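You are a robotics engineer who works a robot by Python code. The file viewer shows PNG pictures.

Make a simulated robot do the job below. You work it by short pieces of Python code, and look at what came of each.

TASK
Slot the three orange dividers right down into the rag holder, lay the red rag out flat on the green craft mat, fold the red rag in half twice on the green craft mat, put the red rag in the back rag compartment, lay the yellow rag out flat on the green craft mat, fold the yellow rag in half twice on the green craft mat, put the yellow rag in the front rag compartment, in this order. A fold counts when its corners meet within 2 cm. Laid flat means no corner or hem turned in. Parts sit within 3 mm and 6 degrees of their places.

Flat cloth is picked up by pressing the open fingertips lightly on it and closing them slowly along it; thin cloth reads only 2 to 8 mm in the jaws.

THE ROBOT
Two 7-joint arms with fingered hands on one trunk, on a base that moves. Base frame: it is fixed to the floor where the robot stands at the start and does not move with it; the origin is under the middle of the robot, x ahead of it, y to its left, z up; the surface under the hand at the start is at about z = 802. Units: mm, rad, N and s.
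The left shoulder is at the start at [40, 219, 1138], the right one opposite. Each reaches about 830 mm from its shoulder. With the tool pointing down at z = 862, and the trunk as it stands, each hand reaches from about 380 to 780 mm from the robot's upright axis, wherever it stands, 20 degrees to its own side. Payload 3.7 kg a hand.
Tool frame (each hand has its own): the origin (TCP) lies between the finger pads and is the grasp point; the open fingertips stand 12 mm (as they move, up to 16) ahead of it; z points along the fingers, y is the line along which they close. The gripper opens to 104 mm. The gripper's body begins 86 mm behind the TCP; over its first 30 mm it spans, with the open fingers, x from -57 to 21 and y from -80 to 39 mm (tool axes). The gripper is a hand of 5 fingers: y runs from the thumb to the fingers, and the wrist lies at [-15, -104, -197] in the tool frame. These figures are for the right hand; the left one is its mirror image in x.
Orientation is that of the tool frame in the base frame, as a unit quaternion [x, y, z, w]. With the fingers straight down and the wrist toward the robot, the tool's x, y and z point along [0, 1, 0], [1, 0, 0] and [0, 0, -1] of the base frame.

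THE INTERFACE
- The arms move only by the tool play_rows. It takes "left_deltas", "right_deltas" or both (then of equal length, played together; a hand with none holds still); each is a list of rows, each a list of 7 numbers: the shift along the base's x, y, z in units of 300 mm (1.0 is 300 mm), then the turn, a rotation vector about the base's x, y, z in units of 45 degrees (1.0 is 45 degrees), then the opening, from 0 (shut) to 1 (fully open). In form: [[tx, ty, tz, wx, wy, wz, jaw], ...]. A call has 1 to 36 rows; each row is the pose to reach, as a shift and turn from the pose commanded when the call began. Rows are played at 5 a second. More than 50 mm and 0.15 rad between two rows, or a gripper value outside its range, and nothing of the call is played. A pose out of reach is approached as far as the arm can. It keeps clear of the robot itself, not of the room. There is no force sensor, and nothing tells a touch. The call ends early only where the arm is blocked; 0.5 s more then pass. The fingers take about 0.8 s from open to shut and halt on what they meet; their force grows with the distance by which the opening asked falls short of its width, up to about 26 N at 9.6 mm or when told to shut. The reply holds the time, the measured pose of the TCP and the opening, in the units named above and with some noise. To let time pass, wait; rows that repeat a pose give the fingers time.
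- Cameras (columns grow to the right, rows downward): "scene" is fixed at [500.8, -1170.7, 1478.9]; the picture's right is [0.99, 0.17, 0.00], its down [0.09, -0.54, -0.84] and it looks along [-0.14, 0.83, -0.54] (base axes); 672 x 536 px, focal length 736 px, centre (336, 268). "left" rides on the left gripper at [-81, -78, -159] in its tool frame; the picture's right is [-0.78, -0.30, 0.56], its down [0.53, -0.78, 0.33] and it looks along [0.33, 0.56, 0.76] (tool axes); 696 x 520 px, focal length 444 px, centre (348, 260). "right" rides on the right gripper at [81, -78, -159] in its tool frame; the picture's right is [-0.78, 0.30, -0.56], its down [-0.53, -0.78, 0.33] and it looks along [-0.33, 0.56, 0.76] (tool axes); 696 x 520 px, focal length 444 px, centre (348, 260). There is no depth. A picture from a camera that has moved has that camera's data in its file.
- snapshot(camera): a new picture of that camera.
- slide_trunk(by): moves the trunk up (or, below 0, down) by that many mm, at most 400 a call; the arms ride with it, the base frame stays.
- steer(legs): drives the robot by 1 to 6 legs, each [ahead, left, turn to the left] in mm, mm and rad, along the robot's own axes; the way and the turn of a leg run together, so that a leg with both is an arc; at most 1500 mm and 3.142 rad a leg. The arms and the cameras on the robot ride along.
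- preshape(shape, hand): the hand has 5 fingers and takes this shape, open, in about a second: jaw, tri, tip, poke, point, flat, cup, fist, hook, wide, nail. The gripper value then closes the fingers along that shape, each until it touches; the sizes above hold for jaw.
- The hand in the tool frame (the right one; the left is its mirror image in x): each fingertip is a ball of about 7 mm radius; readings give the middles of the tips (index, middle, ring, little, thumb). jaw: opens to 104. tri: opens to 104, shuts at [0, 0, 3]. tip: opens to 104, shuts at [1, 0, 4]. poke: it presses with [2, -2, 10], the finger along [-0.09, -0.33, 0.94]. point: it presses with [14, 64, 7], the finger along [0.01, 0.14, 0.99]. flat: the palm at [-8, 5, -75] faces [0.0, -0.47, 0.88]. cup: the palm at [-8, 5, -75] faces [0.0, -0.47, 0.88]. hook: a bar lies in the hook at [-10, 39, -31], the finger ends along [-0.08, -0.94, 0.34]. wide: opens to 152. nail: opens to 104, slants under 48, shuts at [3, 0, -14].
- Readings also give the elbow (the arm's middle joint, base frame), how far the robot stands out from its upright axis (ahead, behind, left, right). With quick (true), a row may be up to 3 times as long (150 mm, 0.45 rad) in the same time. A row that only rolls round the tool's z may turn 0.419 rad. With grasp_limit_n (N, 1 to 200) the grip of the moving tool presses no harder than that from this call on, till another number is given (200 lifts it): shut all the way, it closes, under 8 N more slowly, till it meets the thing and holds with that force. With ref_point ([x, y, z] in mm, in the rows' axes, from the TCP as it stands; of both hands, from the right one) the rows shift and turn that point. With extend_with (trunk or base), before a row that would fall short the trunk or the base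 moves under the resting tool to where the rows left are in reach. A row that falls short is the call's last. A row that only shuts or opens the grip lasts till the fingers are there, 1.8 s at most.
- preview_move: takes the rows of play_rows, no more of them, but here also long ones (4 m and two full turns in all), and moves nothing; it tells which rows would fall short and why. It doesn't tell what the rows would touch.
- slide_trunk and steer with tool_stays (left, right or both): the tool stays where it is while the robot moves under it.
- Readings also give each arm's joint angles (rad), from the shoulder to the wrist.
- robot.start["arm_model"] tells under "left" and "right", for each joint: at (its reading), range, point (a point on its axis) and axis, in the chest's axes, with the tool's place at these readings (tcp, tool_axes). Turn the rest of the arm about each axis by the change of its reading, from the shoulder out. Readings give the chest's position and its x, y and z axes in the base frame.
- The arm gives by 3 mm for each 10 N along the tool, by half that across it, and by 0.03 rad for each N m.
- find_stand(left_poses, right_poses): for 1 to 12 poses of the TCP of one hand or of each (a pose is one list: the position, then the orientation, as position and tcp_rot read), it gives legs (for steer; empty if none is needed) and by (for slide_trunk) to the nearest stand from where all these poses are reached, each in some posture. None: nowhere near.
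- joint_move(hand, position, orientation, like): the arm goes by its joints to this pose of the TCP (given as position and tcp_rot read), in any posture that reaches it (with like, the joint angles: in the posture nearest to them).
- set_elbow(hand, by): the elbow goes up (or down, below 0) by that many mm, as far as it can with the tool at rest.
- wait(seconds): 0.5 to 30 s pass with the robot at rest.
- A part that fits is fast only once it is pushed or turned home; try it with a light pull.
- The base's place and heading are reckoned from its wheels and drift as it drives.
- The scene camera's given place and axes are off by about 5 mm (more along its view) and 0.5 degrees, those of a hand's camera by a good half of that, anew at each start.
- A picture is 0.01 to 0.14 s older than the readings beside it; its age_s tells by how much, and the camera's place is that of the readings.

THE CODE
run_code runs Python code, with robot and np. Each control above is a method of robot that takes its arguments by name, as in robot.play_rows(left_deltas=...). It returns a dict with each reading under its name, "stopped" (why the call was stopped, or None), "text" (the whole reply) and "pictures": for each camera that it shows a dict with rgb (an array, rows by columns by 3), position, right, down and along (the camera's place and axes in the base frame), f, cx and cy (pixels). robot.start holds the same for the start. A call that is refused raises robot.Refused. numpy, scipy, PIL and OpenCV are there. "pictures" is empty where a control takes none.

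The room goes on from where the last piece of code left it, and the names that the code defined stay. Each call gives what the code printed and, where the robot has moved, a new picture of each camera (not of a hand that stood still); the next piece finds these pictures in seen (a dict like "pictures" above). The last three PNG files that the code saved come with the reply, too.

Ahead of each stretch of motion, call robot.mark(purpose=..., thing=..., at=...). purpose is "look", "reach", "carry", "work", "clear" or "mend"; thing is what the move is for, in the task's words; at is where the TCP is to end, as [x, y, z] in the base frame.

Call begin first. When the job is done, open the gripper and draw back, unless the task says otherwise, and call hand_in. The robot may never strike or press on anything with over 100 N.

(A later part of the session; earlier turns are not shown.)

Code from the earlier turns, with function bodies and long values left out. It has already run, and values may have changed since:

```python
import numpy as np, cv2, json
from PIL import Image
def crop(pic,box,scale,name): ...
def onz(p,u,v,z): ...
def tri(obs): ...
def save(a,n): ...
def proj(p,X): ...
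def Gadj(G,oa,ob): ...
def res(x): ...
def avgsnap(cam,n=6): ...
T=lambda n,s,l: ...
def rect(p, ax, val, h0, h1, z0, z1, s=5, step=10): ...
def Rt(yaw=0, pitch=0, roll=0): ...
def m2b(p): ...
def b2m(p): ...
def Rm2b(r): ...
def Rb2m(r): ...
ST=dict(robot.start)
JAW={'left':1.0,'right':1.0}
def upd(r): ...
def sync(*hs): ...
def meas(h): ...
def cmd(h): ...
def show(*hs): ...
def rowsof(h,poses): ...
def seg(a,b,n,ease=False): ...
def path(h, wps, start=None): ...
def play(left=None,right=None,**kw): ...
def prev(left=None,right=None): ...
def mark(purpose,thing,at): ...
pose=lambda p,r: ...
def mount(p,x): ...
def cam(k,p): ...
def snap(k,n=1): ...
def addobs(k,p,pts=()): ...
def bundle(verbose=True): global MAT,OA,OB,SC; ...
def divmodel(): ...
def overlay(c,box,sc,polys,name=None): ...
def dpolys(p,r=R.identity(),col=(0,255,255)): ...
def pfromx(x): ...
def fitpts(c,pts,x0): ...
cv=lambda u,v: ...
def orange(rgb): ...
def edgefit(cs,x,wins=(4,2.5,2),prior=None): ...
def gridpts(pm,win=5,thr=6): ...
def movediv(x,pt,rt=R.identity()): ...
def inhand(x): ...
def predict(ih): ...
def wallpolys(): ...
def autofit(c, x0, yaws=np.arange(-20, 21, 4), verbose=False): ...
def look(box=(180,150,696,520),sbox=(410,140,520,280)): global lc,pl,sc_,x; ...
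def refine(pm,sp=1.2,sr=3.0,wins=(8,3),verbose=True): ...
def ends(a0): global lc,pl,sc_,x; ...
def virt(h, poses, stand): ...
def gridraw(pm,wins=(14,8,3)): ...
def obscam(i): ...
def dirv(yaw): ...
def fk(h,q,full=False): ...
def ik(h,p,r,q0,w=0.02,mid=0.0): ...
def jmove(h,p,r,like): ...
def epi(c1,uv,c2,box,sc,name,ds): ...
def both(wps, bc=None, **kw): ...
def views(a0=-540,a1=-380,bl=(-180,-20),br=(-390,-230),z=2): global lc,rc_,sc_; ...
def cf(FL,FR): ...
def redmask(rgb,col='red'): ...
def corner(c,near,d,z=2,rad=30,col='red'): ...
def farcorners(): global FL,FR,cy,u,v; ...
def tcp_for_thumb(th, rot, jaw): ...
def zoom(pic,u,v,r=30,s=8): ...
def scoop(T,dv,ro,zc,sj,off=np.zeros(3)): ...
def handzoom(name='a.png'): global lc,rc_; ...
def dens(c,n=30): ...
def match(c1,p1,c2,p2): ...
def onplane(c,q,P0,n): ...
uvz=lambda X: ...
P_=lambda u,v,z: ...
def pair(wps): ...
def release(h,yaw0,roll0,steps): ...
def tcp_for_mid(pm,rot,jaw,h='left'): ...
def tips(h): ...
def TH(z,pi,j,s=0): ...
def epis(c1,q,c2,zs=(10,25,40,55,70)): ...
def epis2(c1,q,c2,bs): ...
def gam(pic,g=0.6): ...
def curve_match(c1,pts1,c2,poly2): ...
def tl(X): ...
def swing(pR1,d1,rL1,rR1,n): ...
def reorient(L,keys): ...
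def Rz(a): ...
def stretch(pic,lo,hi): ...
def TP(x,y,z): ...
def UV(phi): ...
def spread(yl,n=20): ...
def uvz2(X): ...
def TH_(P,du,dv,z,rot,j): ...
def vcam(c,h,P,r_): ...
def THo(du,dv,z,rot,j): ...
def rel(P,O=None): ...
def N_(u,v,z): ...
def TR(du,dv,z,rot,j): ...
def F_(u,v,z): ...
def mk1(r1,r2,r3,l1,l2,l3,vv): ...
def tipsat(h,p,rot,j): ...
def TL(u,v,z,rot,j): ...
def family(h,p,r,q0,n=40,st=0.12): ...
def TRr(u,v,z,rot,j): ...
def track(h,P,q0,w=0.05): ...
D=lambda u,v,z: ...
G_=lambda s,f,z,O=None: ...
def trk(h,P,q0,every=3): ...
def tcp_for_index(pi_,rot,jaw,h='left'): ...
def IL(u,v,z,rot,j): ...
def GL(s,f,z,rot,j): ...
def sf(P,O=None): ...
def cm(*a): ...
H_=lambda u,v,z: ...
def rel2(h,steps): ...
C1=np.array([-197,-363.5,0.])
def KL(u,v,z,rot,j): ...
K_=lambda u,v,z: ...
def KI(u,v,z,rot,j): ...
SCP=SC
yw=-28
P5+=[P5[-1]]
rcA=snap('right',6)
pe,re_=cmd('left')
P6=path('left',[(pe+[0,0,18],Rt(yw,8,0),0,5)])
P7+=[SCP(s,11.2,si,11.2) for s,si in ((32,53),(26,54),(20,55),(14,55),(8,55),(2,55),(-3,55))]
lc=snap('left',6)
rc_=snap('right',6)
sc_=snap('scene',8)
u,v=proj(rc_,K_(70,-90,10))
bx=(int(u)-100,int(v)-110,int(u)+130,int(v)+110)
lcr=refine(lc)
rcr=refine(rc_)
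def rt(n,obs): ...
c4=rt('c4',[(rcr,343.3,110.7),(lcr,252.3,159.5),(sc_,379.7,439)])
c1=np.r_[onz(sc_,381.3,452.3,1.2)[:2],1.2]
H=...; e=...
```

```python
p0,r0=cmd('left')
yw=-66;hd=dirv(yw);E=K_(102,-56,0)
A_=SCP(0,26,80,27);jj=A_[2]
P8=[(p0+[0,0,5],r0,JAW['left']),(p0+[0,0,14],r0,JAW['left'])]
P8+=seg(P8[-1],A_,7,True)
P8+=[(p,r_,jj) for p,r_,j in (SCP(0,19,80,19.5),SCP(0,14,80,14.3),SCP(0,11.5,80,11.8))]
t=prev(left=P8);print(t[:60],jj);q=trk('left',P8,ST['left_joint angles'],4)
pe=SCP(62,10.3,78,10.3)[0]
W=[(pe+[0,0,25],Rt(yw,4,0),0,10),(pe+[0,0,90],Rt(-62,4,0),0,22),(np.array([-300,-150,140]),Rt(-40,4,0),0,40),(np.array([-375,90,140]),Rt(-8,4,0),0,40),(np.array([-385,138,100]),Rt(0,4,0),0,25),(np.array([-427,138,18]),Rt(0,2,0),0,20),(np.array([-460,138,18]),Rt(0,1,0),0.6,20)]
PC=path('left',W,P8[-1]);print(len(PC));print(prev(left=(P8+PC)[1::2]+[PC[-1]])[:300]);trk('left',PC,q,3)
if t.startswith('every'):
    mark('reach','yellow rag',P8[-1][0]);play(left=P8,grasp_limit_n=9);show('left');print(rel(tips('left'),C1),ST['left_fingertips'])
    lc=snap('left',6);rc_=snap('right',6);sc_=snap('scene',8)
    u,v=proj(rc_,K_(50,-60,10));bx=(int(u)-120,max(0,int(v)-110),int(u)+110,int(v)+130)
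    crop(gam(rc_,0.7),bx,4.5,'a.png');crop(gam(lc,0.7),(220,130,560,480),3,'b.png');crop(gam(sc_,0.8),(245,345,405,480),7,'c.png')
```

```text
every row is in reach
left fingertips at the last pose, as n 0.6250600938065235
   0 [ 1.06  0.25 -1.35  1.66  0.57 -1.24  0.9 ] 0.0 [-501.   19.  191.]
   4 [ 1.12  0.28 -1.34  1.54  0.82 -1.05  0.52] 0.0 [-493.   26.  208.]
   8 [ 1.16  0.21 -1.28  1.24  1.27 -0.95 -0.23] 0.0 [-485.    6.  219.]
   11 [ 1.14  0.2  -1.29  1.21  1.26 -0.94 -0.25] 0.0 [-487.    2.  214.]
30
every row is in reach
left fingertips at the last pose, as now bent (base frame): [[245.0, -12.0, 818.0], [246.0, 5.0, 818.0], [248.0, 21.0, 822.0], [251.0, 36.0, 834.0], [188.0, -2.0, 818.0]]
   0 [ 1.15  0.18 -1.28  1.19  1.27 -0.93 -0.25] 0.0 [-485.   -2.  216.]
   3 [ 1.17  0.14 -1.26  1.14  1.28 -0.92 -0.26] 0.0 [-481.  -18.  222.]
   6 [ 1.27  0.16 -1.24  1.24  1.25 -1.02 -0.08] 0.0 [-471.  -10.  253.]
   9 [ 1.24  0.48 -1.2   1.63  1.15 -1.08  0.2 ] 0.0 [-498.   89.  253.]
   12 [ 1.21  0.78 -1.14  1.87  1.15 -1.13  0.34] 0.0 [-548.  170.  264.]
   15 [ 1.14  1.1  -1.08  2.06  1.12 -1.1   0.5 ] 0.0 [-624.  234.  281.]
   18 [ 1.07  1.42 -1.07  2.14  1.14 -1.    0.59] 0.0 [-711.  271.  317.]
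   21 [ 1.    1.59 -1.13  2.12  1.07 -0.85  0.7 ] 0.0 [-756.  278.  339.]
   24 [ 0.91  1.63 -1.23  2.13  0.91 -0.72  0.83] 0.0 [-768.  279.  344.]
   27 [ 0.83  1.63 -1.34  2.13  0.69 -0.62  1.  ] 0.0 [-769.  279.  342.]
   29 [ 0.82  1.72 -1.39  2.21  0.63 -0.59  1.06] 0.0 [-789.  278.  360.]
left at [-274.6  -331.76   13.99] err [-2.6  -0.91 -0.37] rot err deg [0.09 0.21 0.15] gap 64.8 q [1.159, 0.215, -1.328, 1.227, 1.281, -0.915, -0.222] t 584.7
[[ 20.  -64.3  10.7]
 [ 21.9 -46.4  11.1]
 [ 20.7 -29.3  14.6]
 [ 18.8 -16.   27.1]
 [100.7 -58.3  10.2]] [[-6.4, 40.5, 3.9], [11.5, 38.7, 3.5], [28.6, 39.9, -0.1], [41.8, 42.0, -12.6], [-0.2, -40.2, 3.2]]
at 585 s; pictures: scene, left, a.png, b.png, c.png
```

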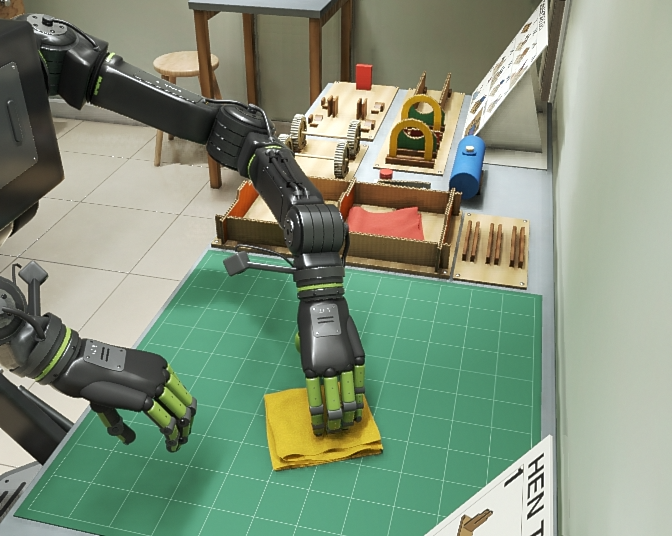

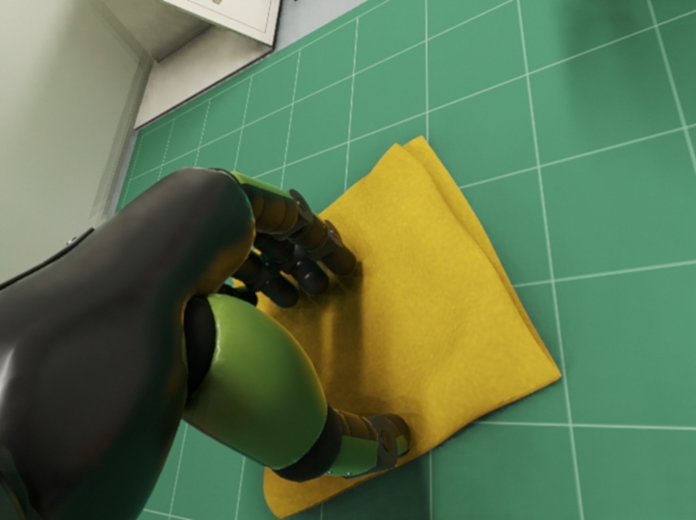

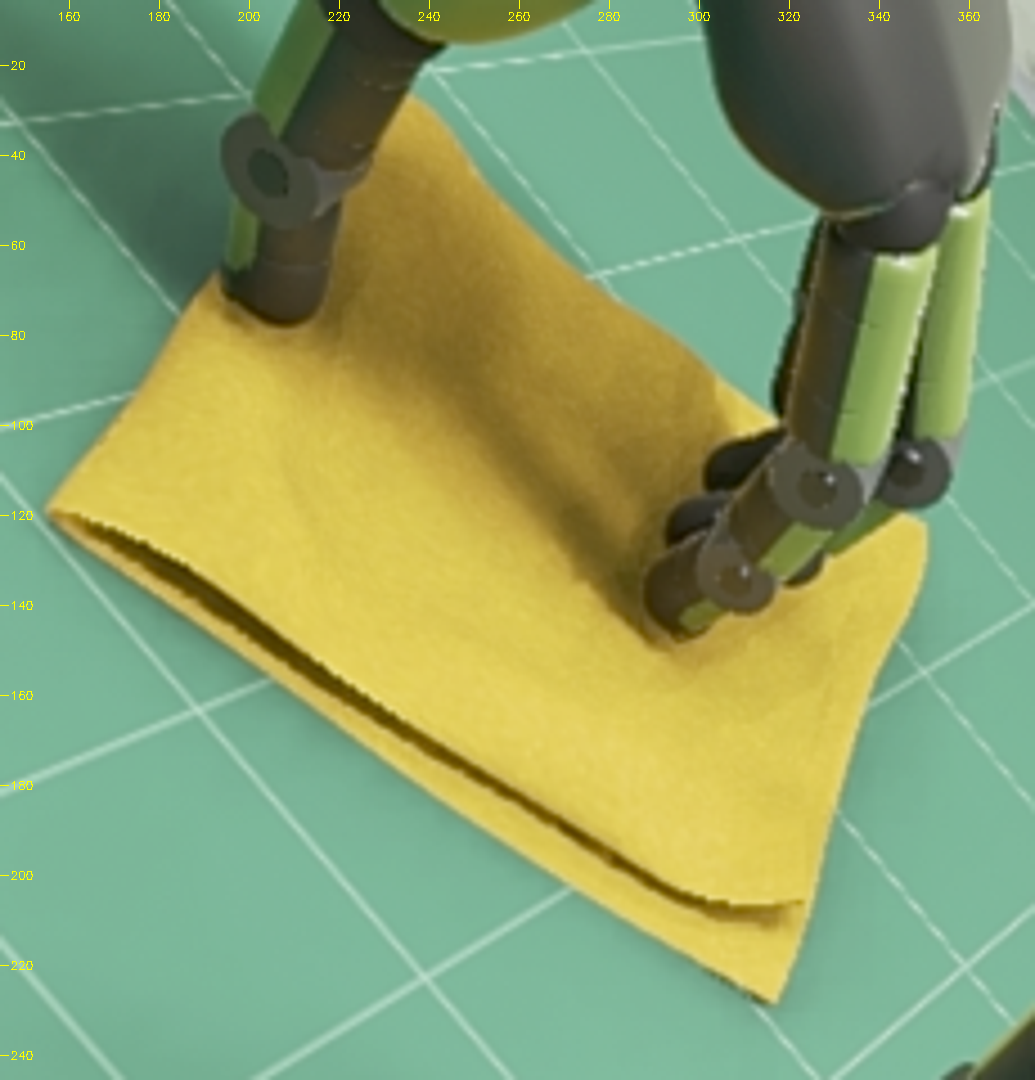

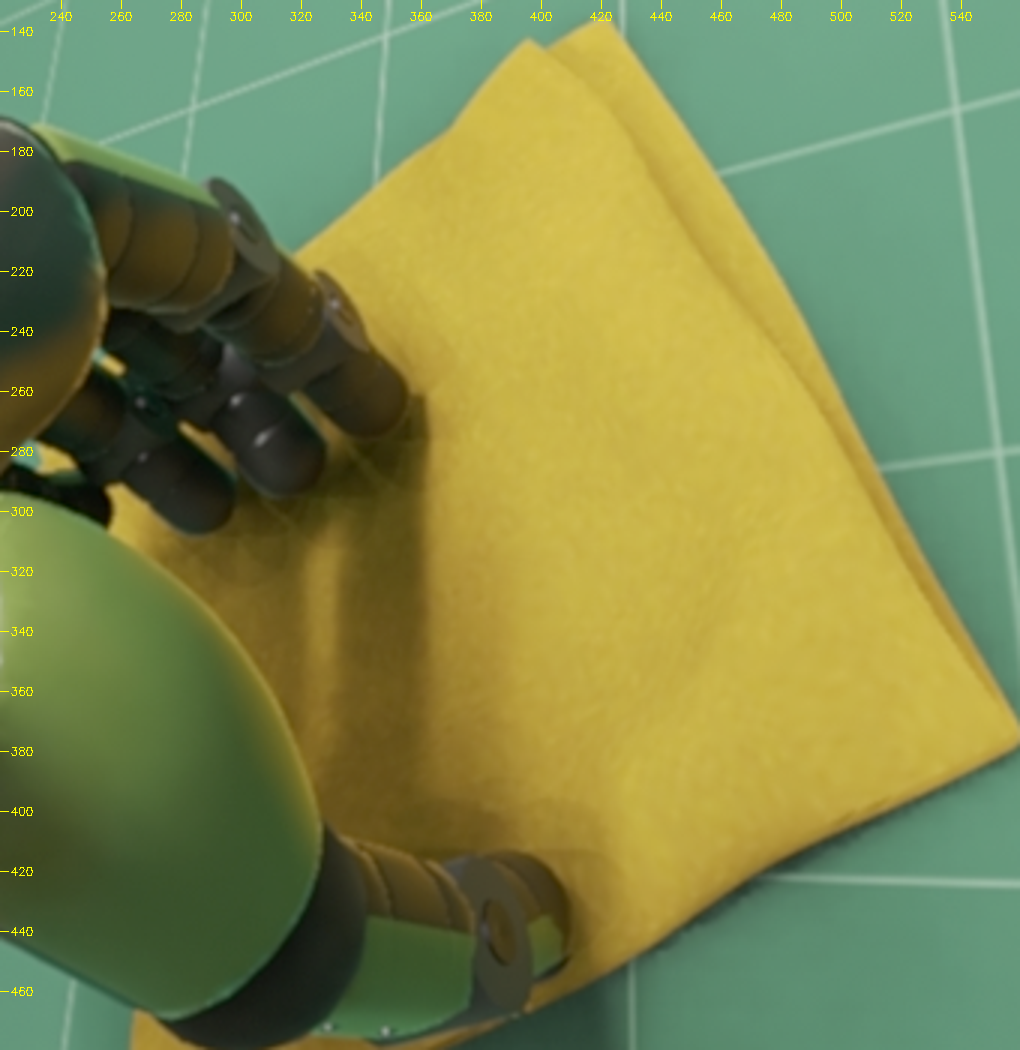

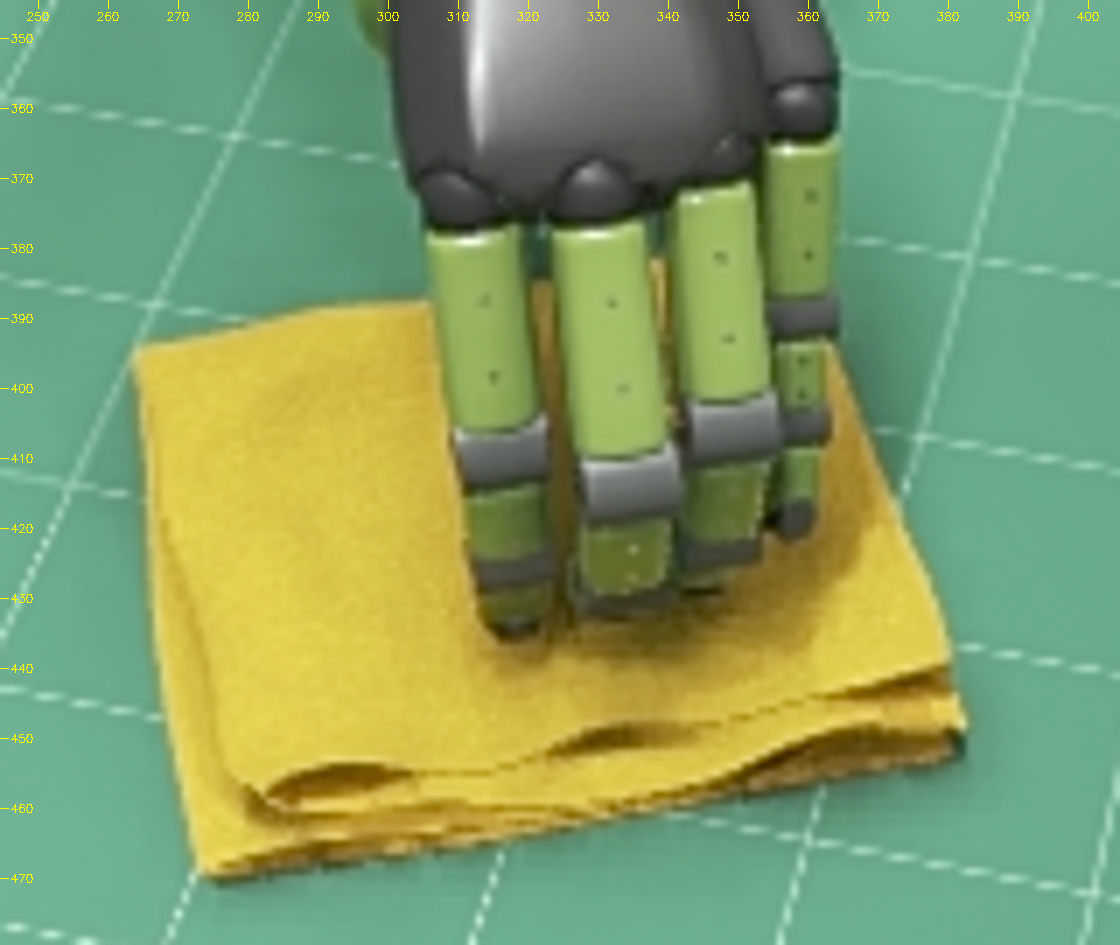

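```python
p,r_,j=SCP(0,10.4,80,10.4);P9=[(p,r_,JAW['left'])]
P9+=[SCP(s,10.3,80,10.3) for s in (4,9,14,19,24,29,34)]
mark('reach','yellow rag',SCP(62,10.3,78,10.3)[0]);play(left=P9,grasp_limit_n=9);show('left');print(rel(tips('left'),C1),ST['left_fingertips'])
lc=snap('left',6);rc_=snap('right',6);sc_=snap('scene',8)
crop(gam(rc_,0.7),bx,4.5,'a.png');crop(gam(lc,0.7),(220,130,560,480),3,'b.png');crop(gam(sc_,0.8),(245,345,405,480),7,'c.png')
```

```text
left at [-265.94 -345.75   13.19] err [-0.85  0.6   0.18] rot err deg [ 0.36 -0.11  0.27] gap 26.4 q [1.164, 0.162, -1.325, 1.159, 1.281, -0.904, -0.243] t 586.8
[[ 26.  -61.6   9.9]
 [ 24.  -44.4  10.8]
 [ 28.2 -27.9  13.7]
 [ 27.1 -14.   26.1]
 [ 59.3 -55.7  11. ]] [[-5.9, 18.2, 3.7], [11.3, 20.2, 2.9], [27.9, 16.2, 0.0], [41.8, 17.6, -12.4], [0.1, -15.1, 1.9]]
at 587 s; pictures: scene, left, a.png, b.png, c.png
```

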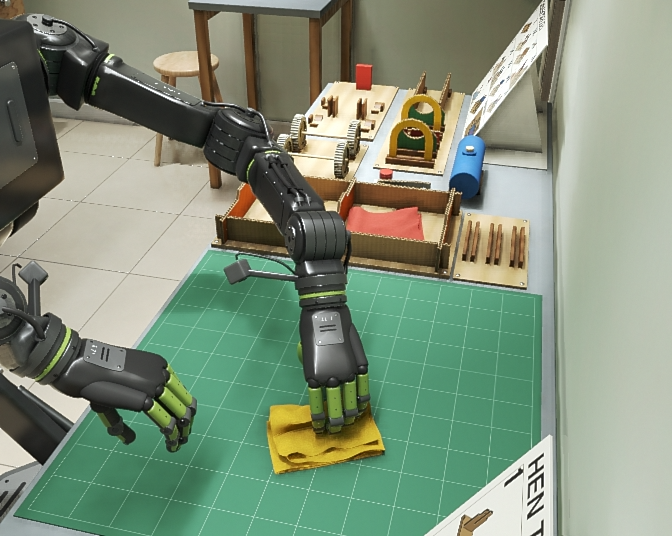

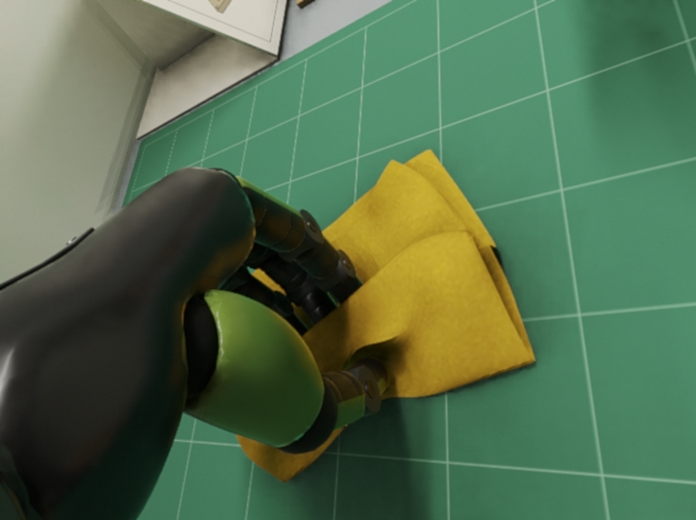

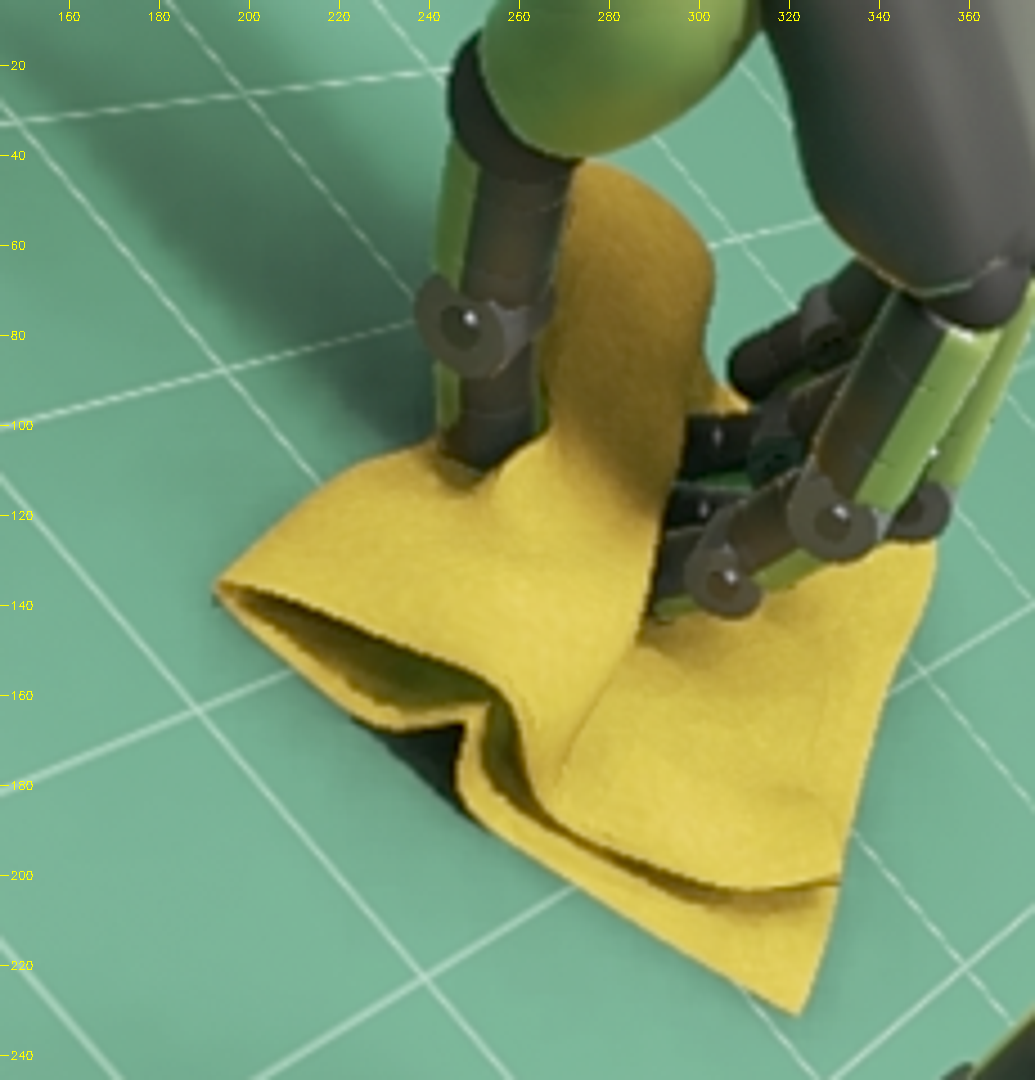

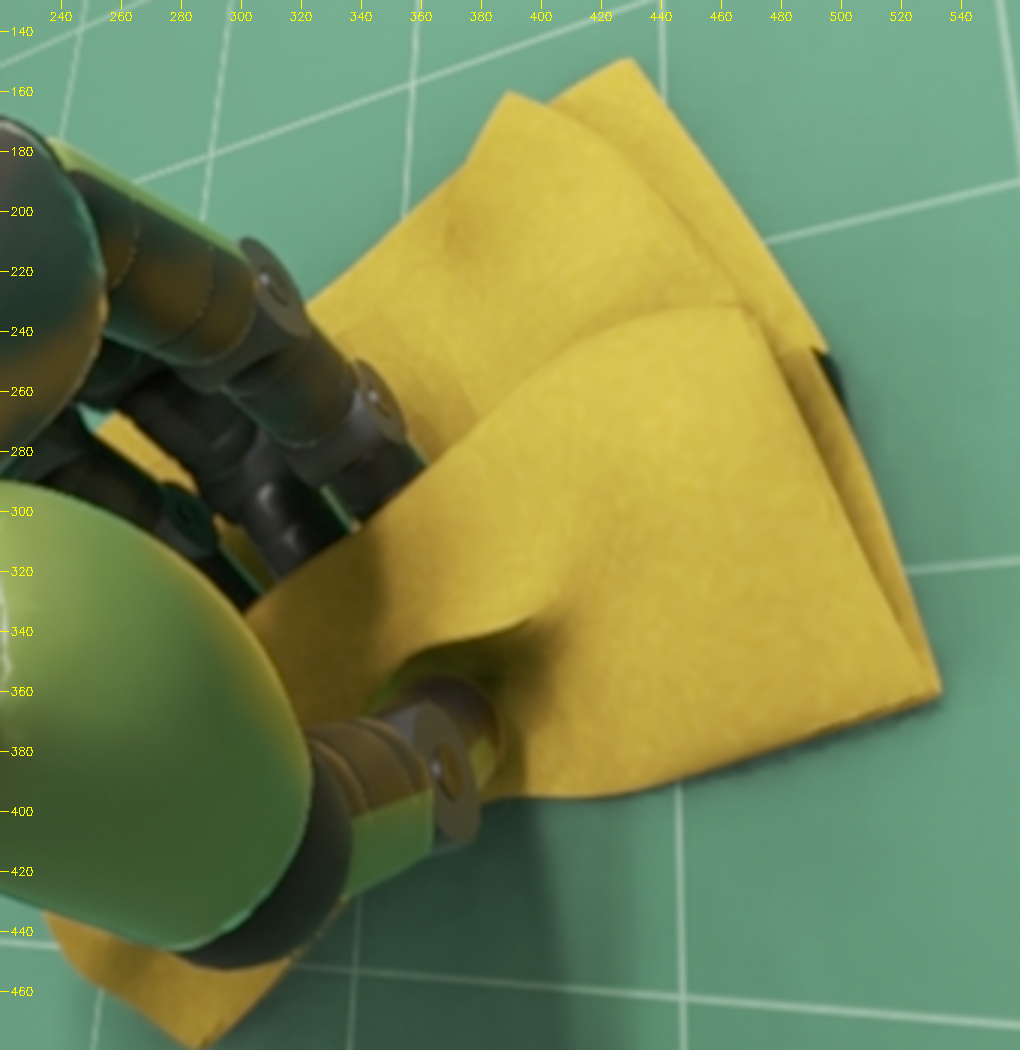

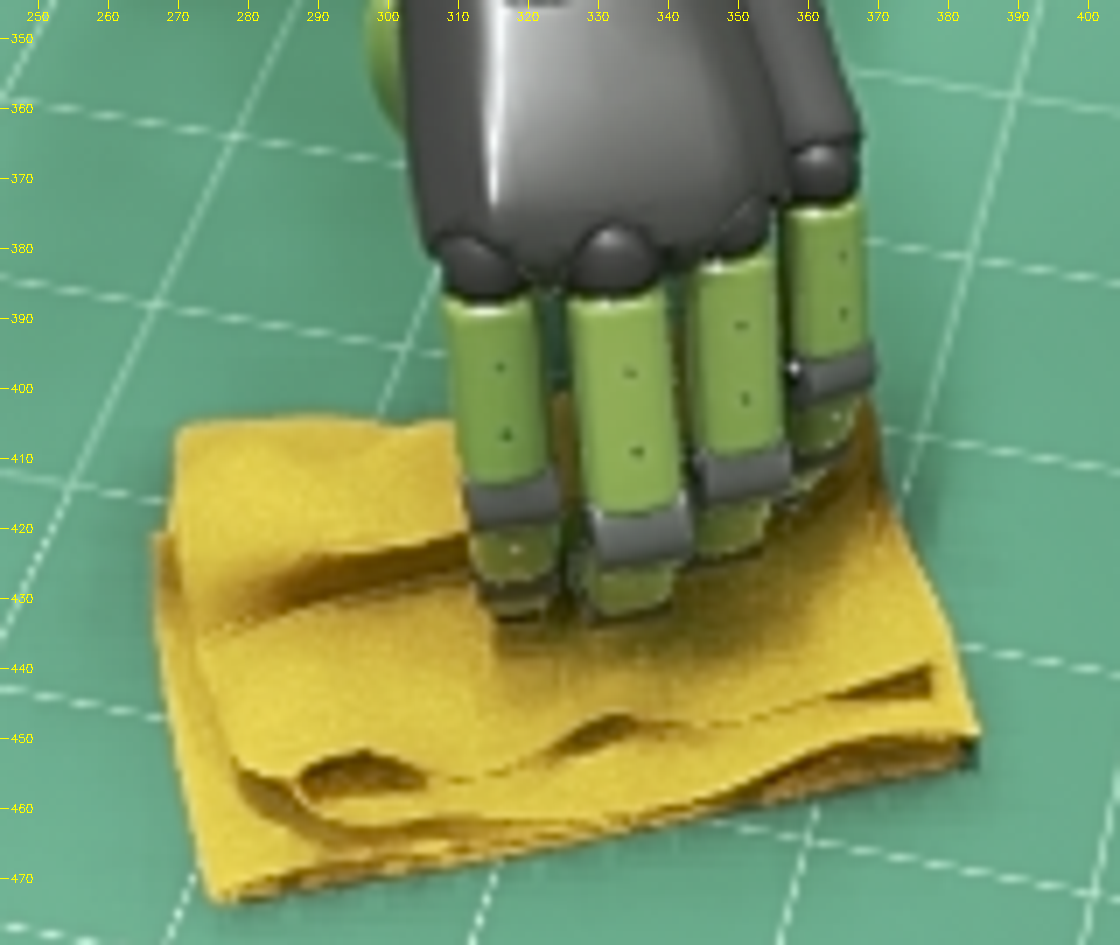

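```python
PA=[SCP(s,10.3,80,10.3) for s in (40,46,52,58,64)]
PA[-1]=(PA[-1][0],PA[-1][1],0);PA+=[PA[-1]]
pe,re_=PA[-1][:2]
PB=path('left',[(pe+[0,0,25],Rt(yw,3,0),0,7)],PA[-1])
play(left=PA,grasp_limit_n=9);show('left');print(rel(tips('left'),C1),ST['left_fingertips'])
rcA=snap('right',6);lcA=snap('left',6);scA=snap('scene',8)
mark('carry','yellow rag',[-427,138,18]);play(left=PB);show('left');print(rel(tips('left'),C1),ST['left_fingertips'])
lc=snap('left',6);rc_=snap('right',6);sc_=snap('scene',8)
bx=(190,10,380,240)
crop(gam(rcA,0.7),bx,3.6,'a.png');crop(gam(rc_,0.7),bx,3.6,'b.png');save(np.hstack([np.array(Image.open('a.png')),np.array(Image.open('b.png'))]),'a.png')
crop(gam(lc,0.7),(220,130,560,480),3,'b.png');crop(gam(sc_,0.8),(245,345,405,480),7,'c.png')
```

```text
left at [-261.74 -360.59   11.89] err [-2.69 -0.65 -1.14] rot err deg [0.33 0.03 0.29] gap 15.5 q [1.148, 0.138, -1.307, 1.124, 1.285, -0.86, -0.271] t 588.7
[[ 15.6 -63.9   9.6]
 [ 15.1 -47.1  10. ]
 [ 18.4 -29.7  12.1]
 [ 18.6 -15.   24.8]
 [ 38.6 -59.   10. ]] [[-6.0, 13.1, 3.2], [10.7, 13.8, 2.9], [28.2, 10.7, 0.6], [42.9, 11.5, -12.1], [-1.0, -9.8, 1.2]]
left at [-261.12 -360.84   36.89] err [-2.07 -0.91 -1.14] rot err deg [ 0.24 -0.11  0.16] gap 10.8 q [1.192, 0.134, -1.299, 1.143, 1.286, -0.918, -0.239] t 589.9
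[[ 17.5 -61.8  34.6]
 [ 17.3 -48.   35.1]
 [ 20.5 -29.9  36.9]
 [ 20.1 -13.8  49.3]
 [ 35.  -59.   35.5]] [[-4.4, 10.9, 2.8], [9.4, 11.1, 2.4], [27.5, 8.0, 0.5], [43.7, 9.2, -11.8], [-1.5, -6.6, 1.1]]
at 590 s; pictures: scene, left, a.png, b.png, c.png
```

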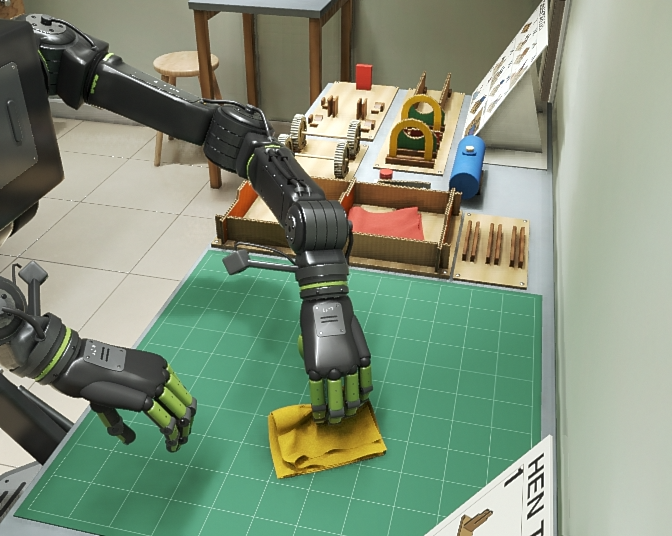

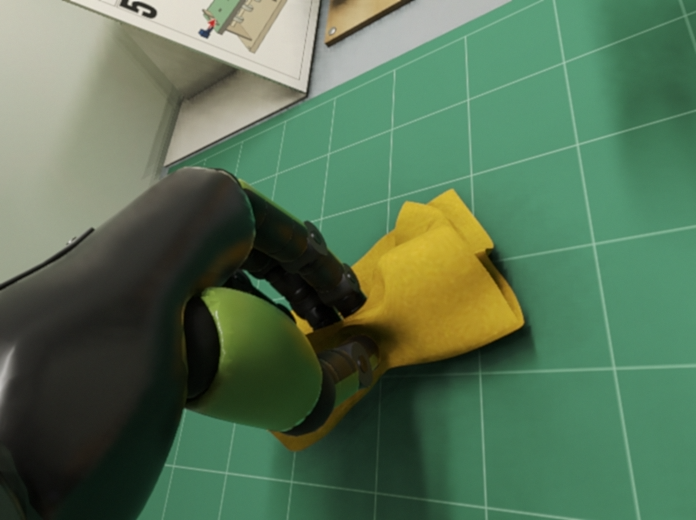

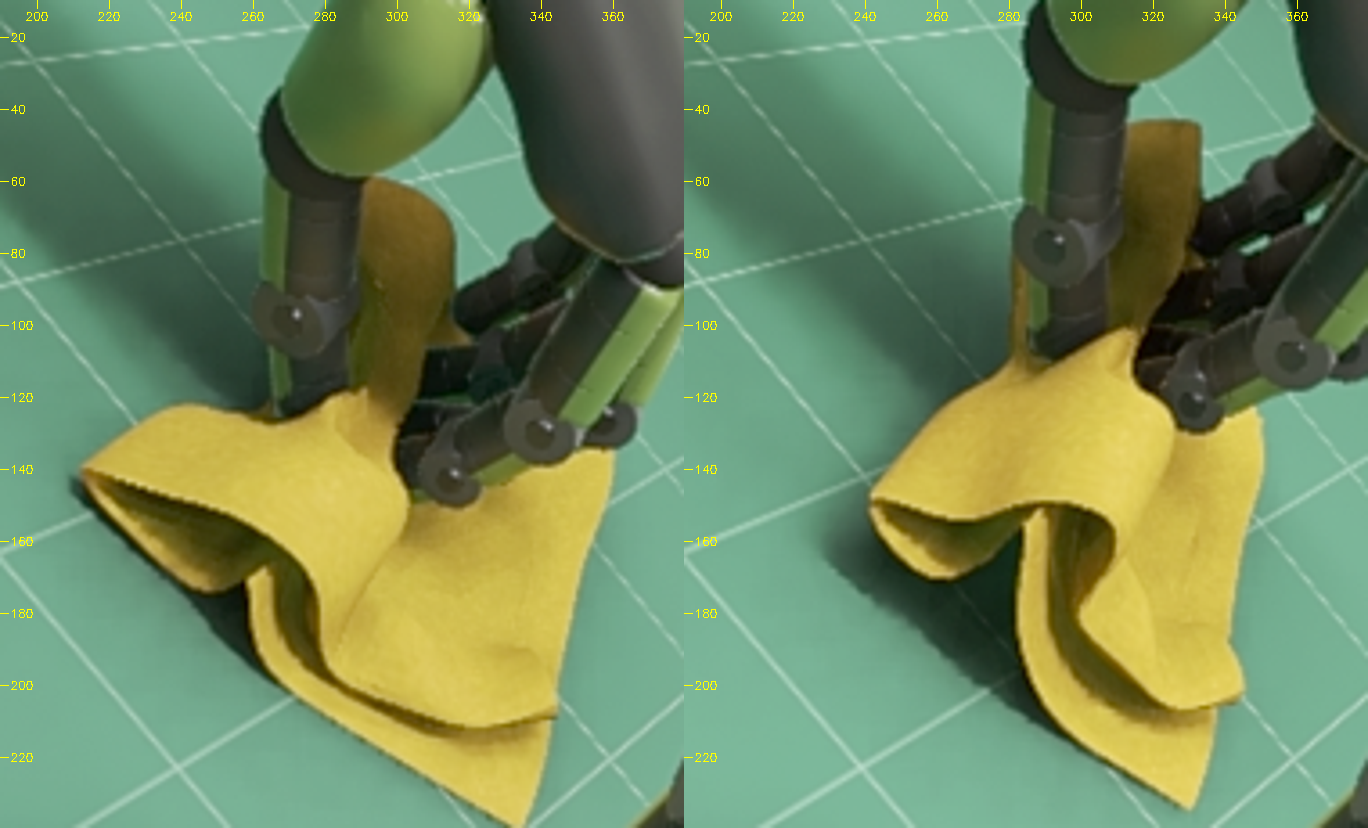

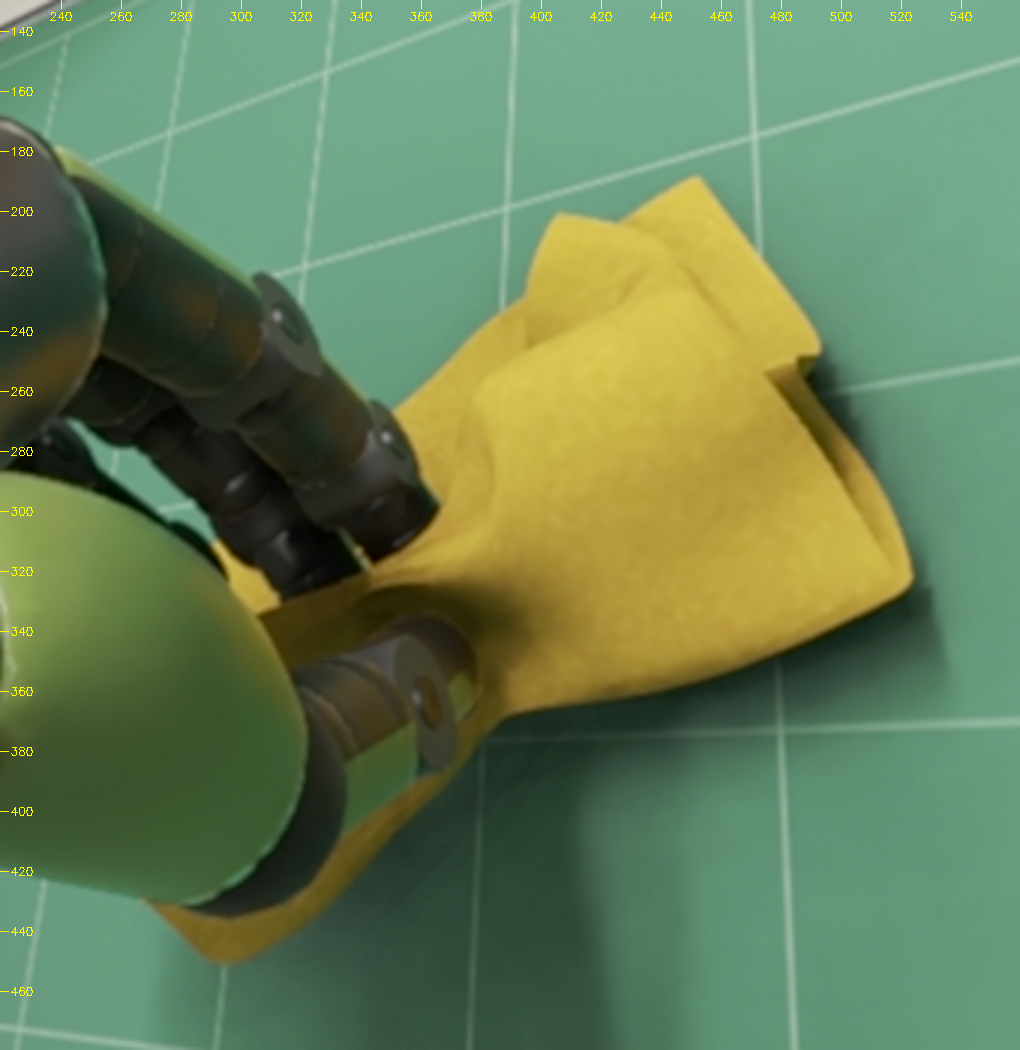

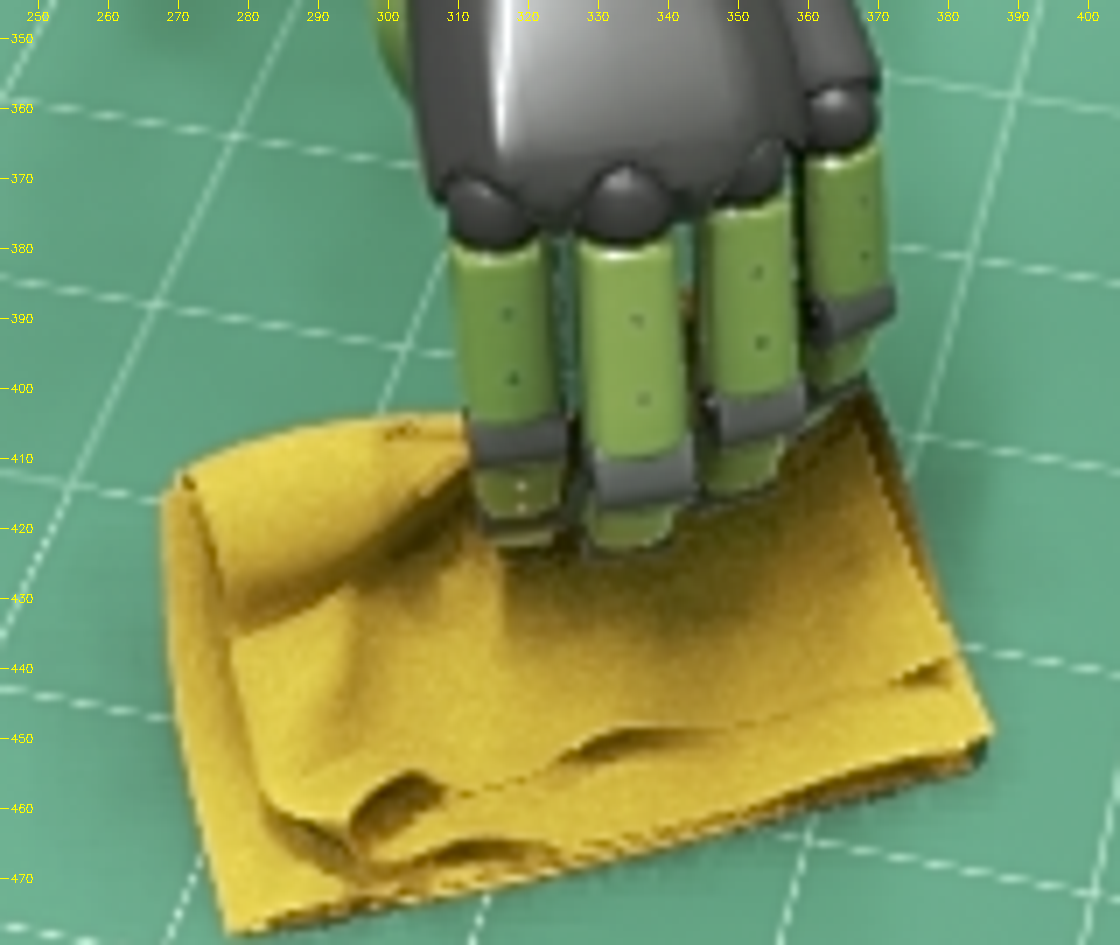

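```python
p0=cmd('left')[0]
W=[(p0+[0,0,30]+4*hd,Rt(yw,4,0),0,11),(p0+[-2,8,72],Rt(-63,4,0),0,16),(np.array([-275,-290,140]),Rt(-55,4,0),0,28),(np.array([-315,-130,150]),Rt(-37,4,0),0,40),(np.array([-368,60,150]),Rt(-11,5,0),0,40),(np.array([-385,118,142]),Rt(-2,6,0),0,25),(np.array([-390,133,122]),Rt(0,8,0),0,14),(np.array([-394,133,92]),Rt(0,10,0),0,15)]
PL=path('left',W);t=prev(left=PL);print(len(PL),t[:100]);trk('left',PL,ST['left_joint angles'],4)
if t.startswith('every'):
    mark('carry','yellow rag',[-430,133,18]);play(left=PL);show('left');print(tips('left'),ST['left_fingertips'])
    lc=snap('left',6);sc_=snap('scene',8)
    crop(gam(lc,0.8),(180,100,620,520),2.5,'b.png');crop(gam(sc_,0.8),(210,130,380,280),7,'c.png')
```

```text
27 every row is in reach
left fingertips at the last pose, as now bent (base frame): [[293.0, -20.0, 89
   0 [ 1.21  0.12 -1.29  1.12  1.31 -0.93 -0.26] 0.0 [-478.  -22.  234.]
   4 [ 1.27  0.16 -1.26  1.22  1.3  -0.99 -0.14] 0.0 [-472.   -9.  255.]
   8 [ 1.31  0.38 -1.23  1.52  1.22 -1.08  0.13] 0.0 [-483.   59.  270.]
   12 [ 1.25  0.77 -1.17  1.89  1.15 -1.13  0.38] 0.0 [-543.  166.  274.]
   16 [ 1.16  1.22 -1.11  2.12  1.12 -1.08  0.57] 0.0 [-654.  252.  300.]
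   20 [ 1.09  1.56 -1.13  2.17  1.1  -0.92  0.69] 0.0 [-751.  278.  340.]
   24 [ 1.02  1.67 -1.24  2.18  0.9  -0.73  0.86] 0.0 [-780.  279.  353.]
   26 [ 0.99  1.67 -1.3   2.18  0.76 -0.66  0.96] 0.0 [-780.  279.  352.]
left at [-396.55  133.62   92.19] err [-2.55  0.62  0.19] rot err deg [0.26 0.35 0.18] gap 9.3 q [0.963, 1.677, -1.258, 2.192, 0.789, -0.679, 0.944] t 596.4
[[-385.3  129.3   91.2]
 [-387.4  144.9   91.4]
 [-389.5  162.3   92.6]
 [-390.9  176.3  105.2]
 [-402.9  132.1   90. ]] [[-4.4, 10.9, 2.8], [11.2, 8.9, 2.4], [28.7, 7.1, 0.9], [42.7, 7.9, -11.7], [-1.5, -6.6, 1.1]]
at 597 s; pictures: scene, left, b.png, c.png
```

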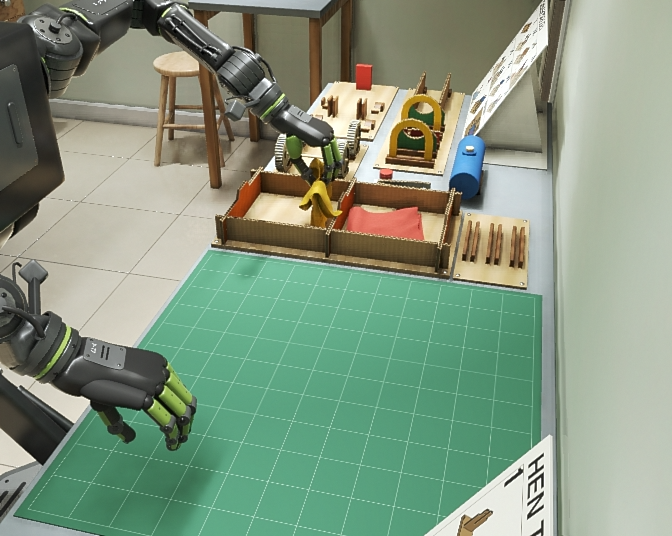

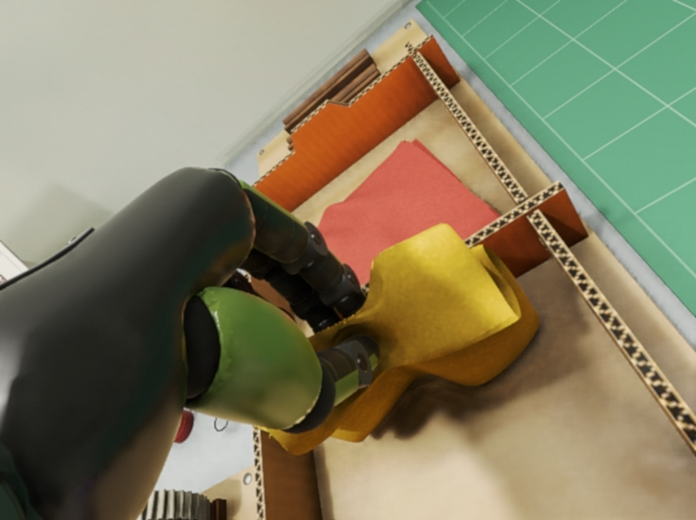

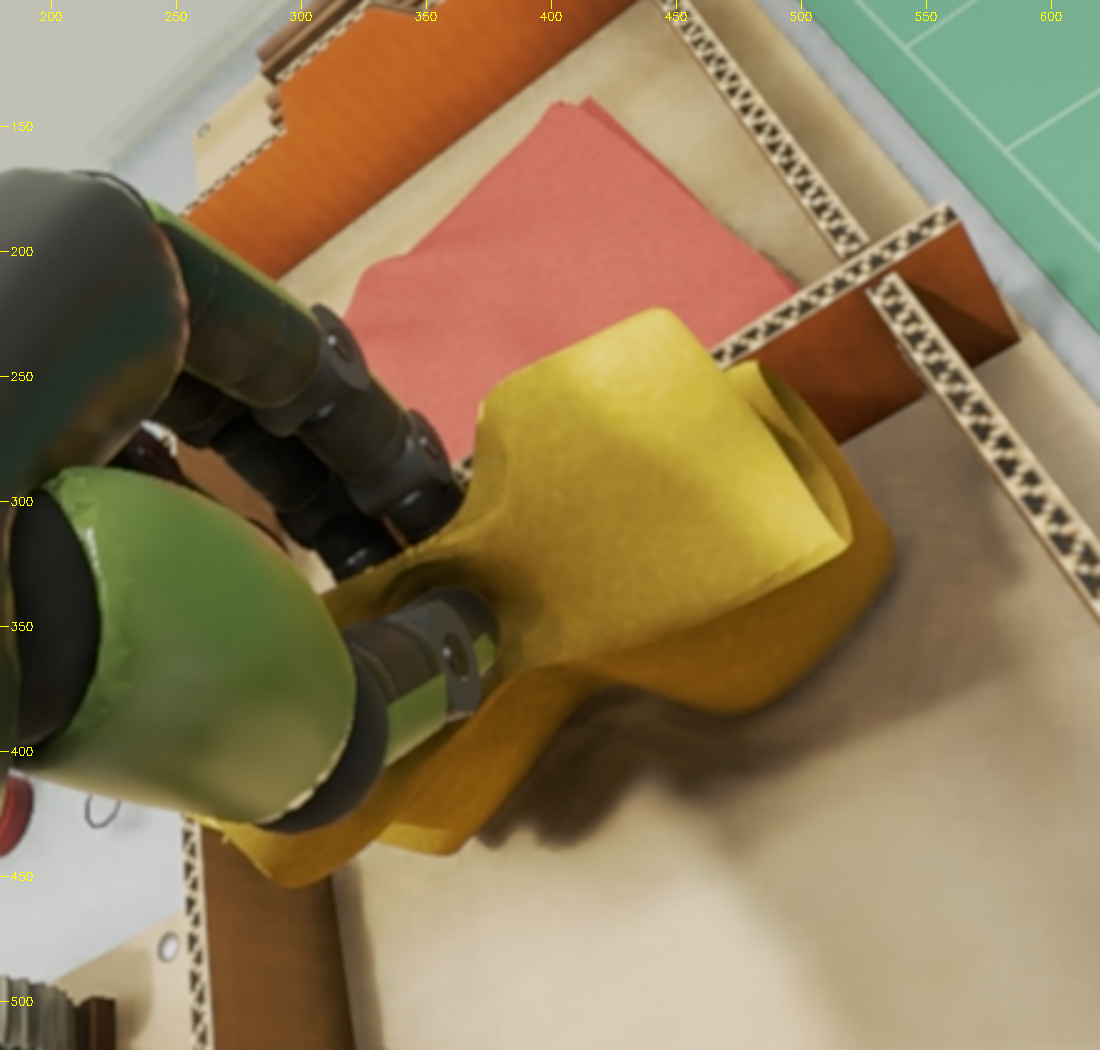

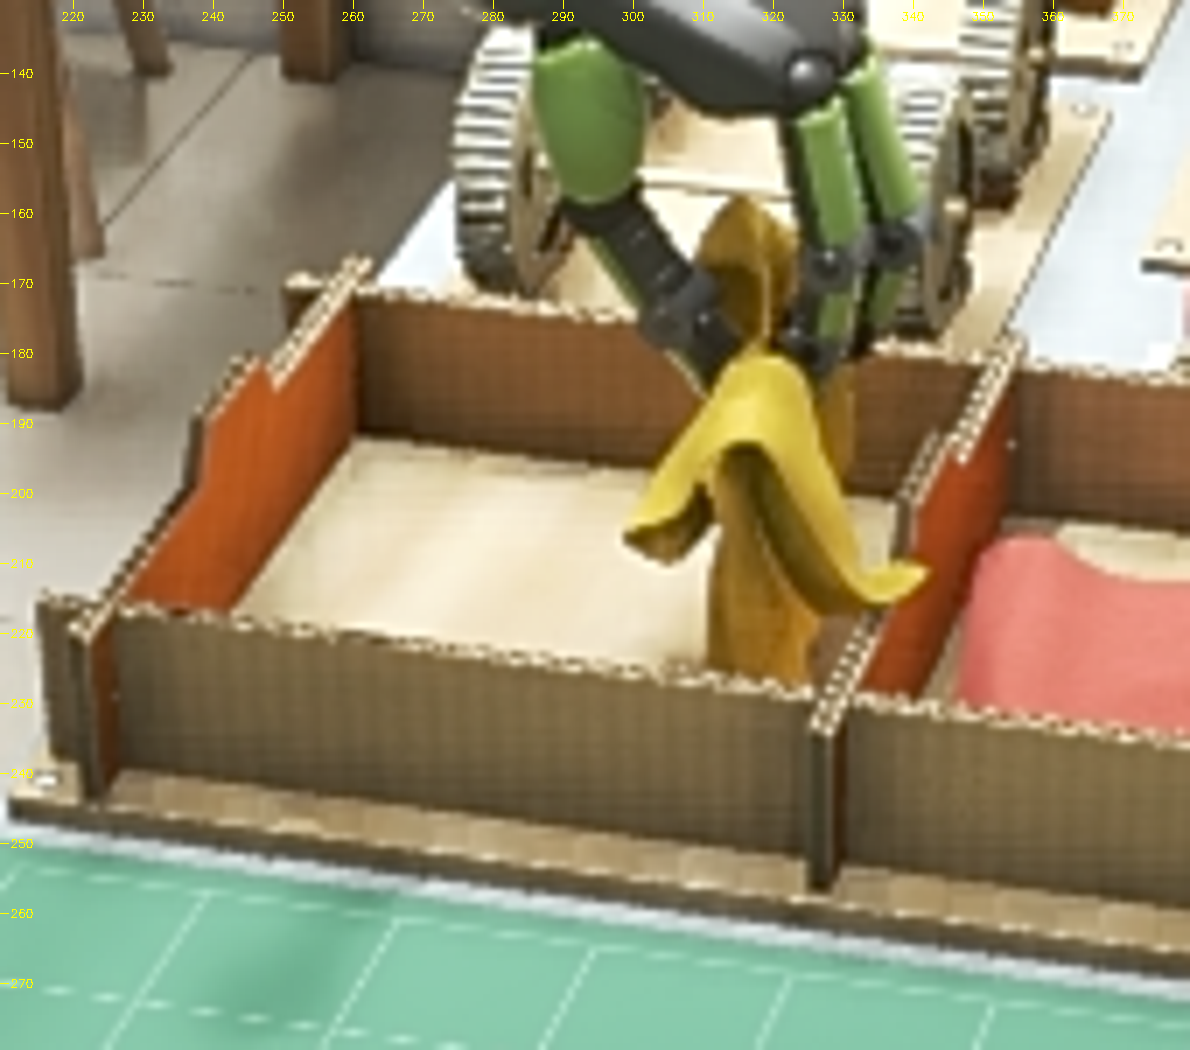

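```python
lc=snap('left',12);sc_=snap('scene',16)
crop(gam(lc,0.55),(260,200,570,480),3.6,'a.png');crop(gam(sc_,0.6),(290,150,355,240),12,'b.png')
print('near fold corner',tri([(lc,520,317),(sc_,299,206.5)]))
print('ridge top',tri([(lc,447,224),(sc_,316,192.5)]))
for z in (5,15,25,35): print(z,[onz(lc,*q,z)[:2].round() for q in ((536,325),(480,384),(418,375),(360,441),(332,436))])
for b in (60,70,80,90): print(b,onplane(sc_,(342,211.5),np.array([0,b,0.]),np.array([0,1.,0])).round(),onplane(sc_,(325,226),np.array([0,b,0.]),np.array([0,1.,0])).round(),onplane(sc_,(311,222),np.array([0,b,0.]),np.array([0,1.,0])).round())
```

```text
near fold corner (array([-410. ,   72.4,   73.8]), [0.5, 0.5])
ridge top (array([-379.2,   74.7,  104.4]), [0.7, 0.7])
5 [array([-382.,   75.]), array([-397.,  115.]), array([-375.,  147.]), array([-395.,  196.]), array([-384.,  215.])]
15 [array([-387.,   74.]), array([-401.,  112.]), array([-381.,  143.]), array([-400.,  190.]), array([-389.,  208.])]
25 [array([-392.,   73.]), array([-406.,  110.]), array([-386.,  139.]), array([-404.,  183.]), array([-394.,  201.])]
35 [array([-397.,   72.]), array([-410.,  107.]), array([-391.,  135.]), array([-409.,  177.]), array([-399.,  194.])]
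60 [-331.   60.   82.] [-360.   60.   49.] [-385.   60.   54.]
70 [-333.   70.   76.] [-363.   70.   43.] [-388.   70.   48.]
80 [-335.   80.   70.] [-365.   80.   38.] [-391.   80.   42.]
90 [-338.   90.   65.] [-368.   90.   32.] [-393.   90.   36.]
at 597 s; pictures: a.png, b.png
```

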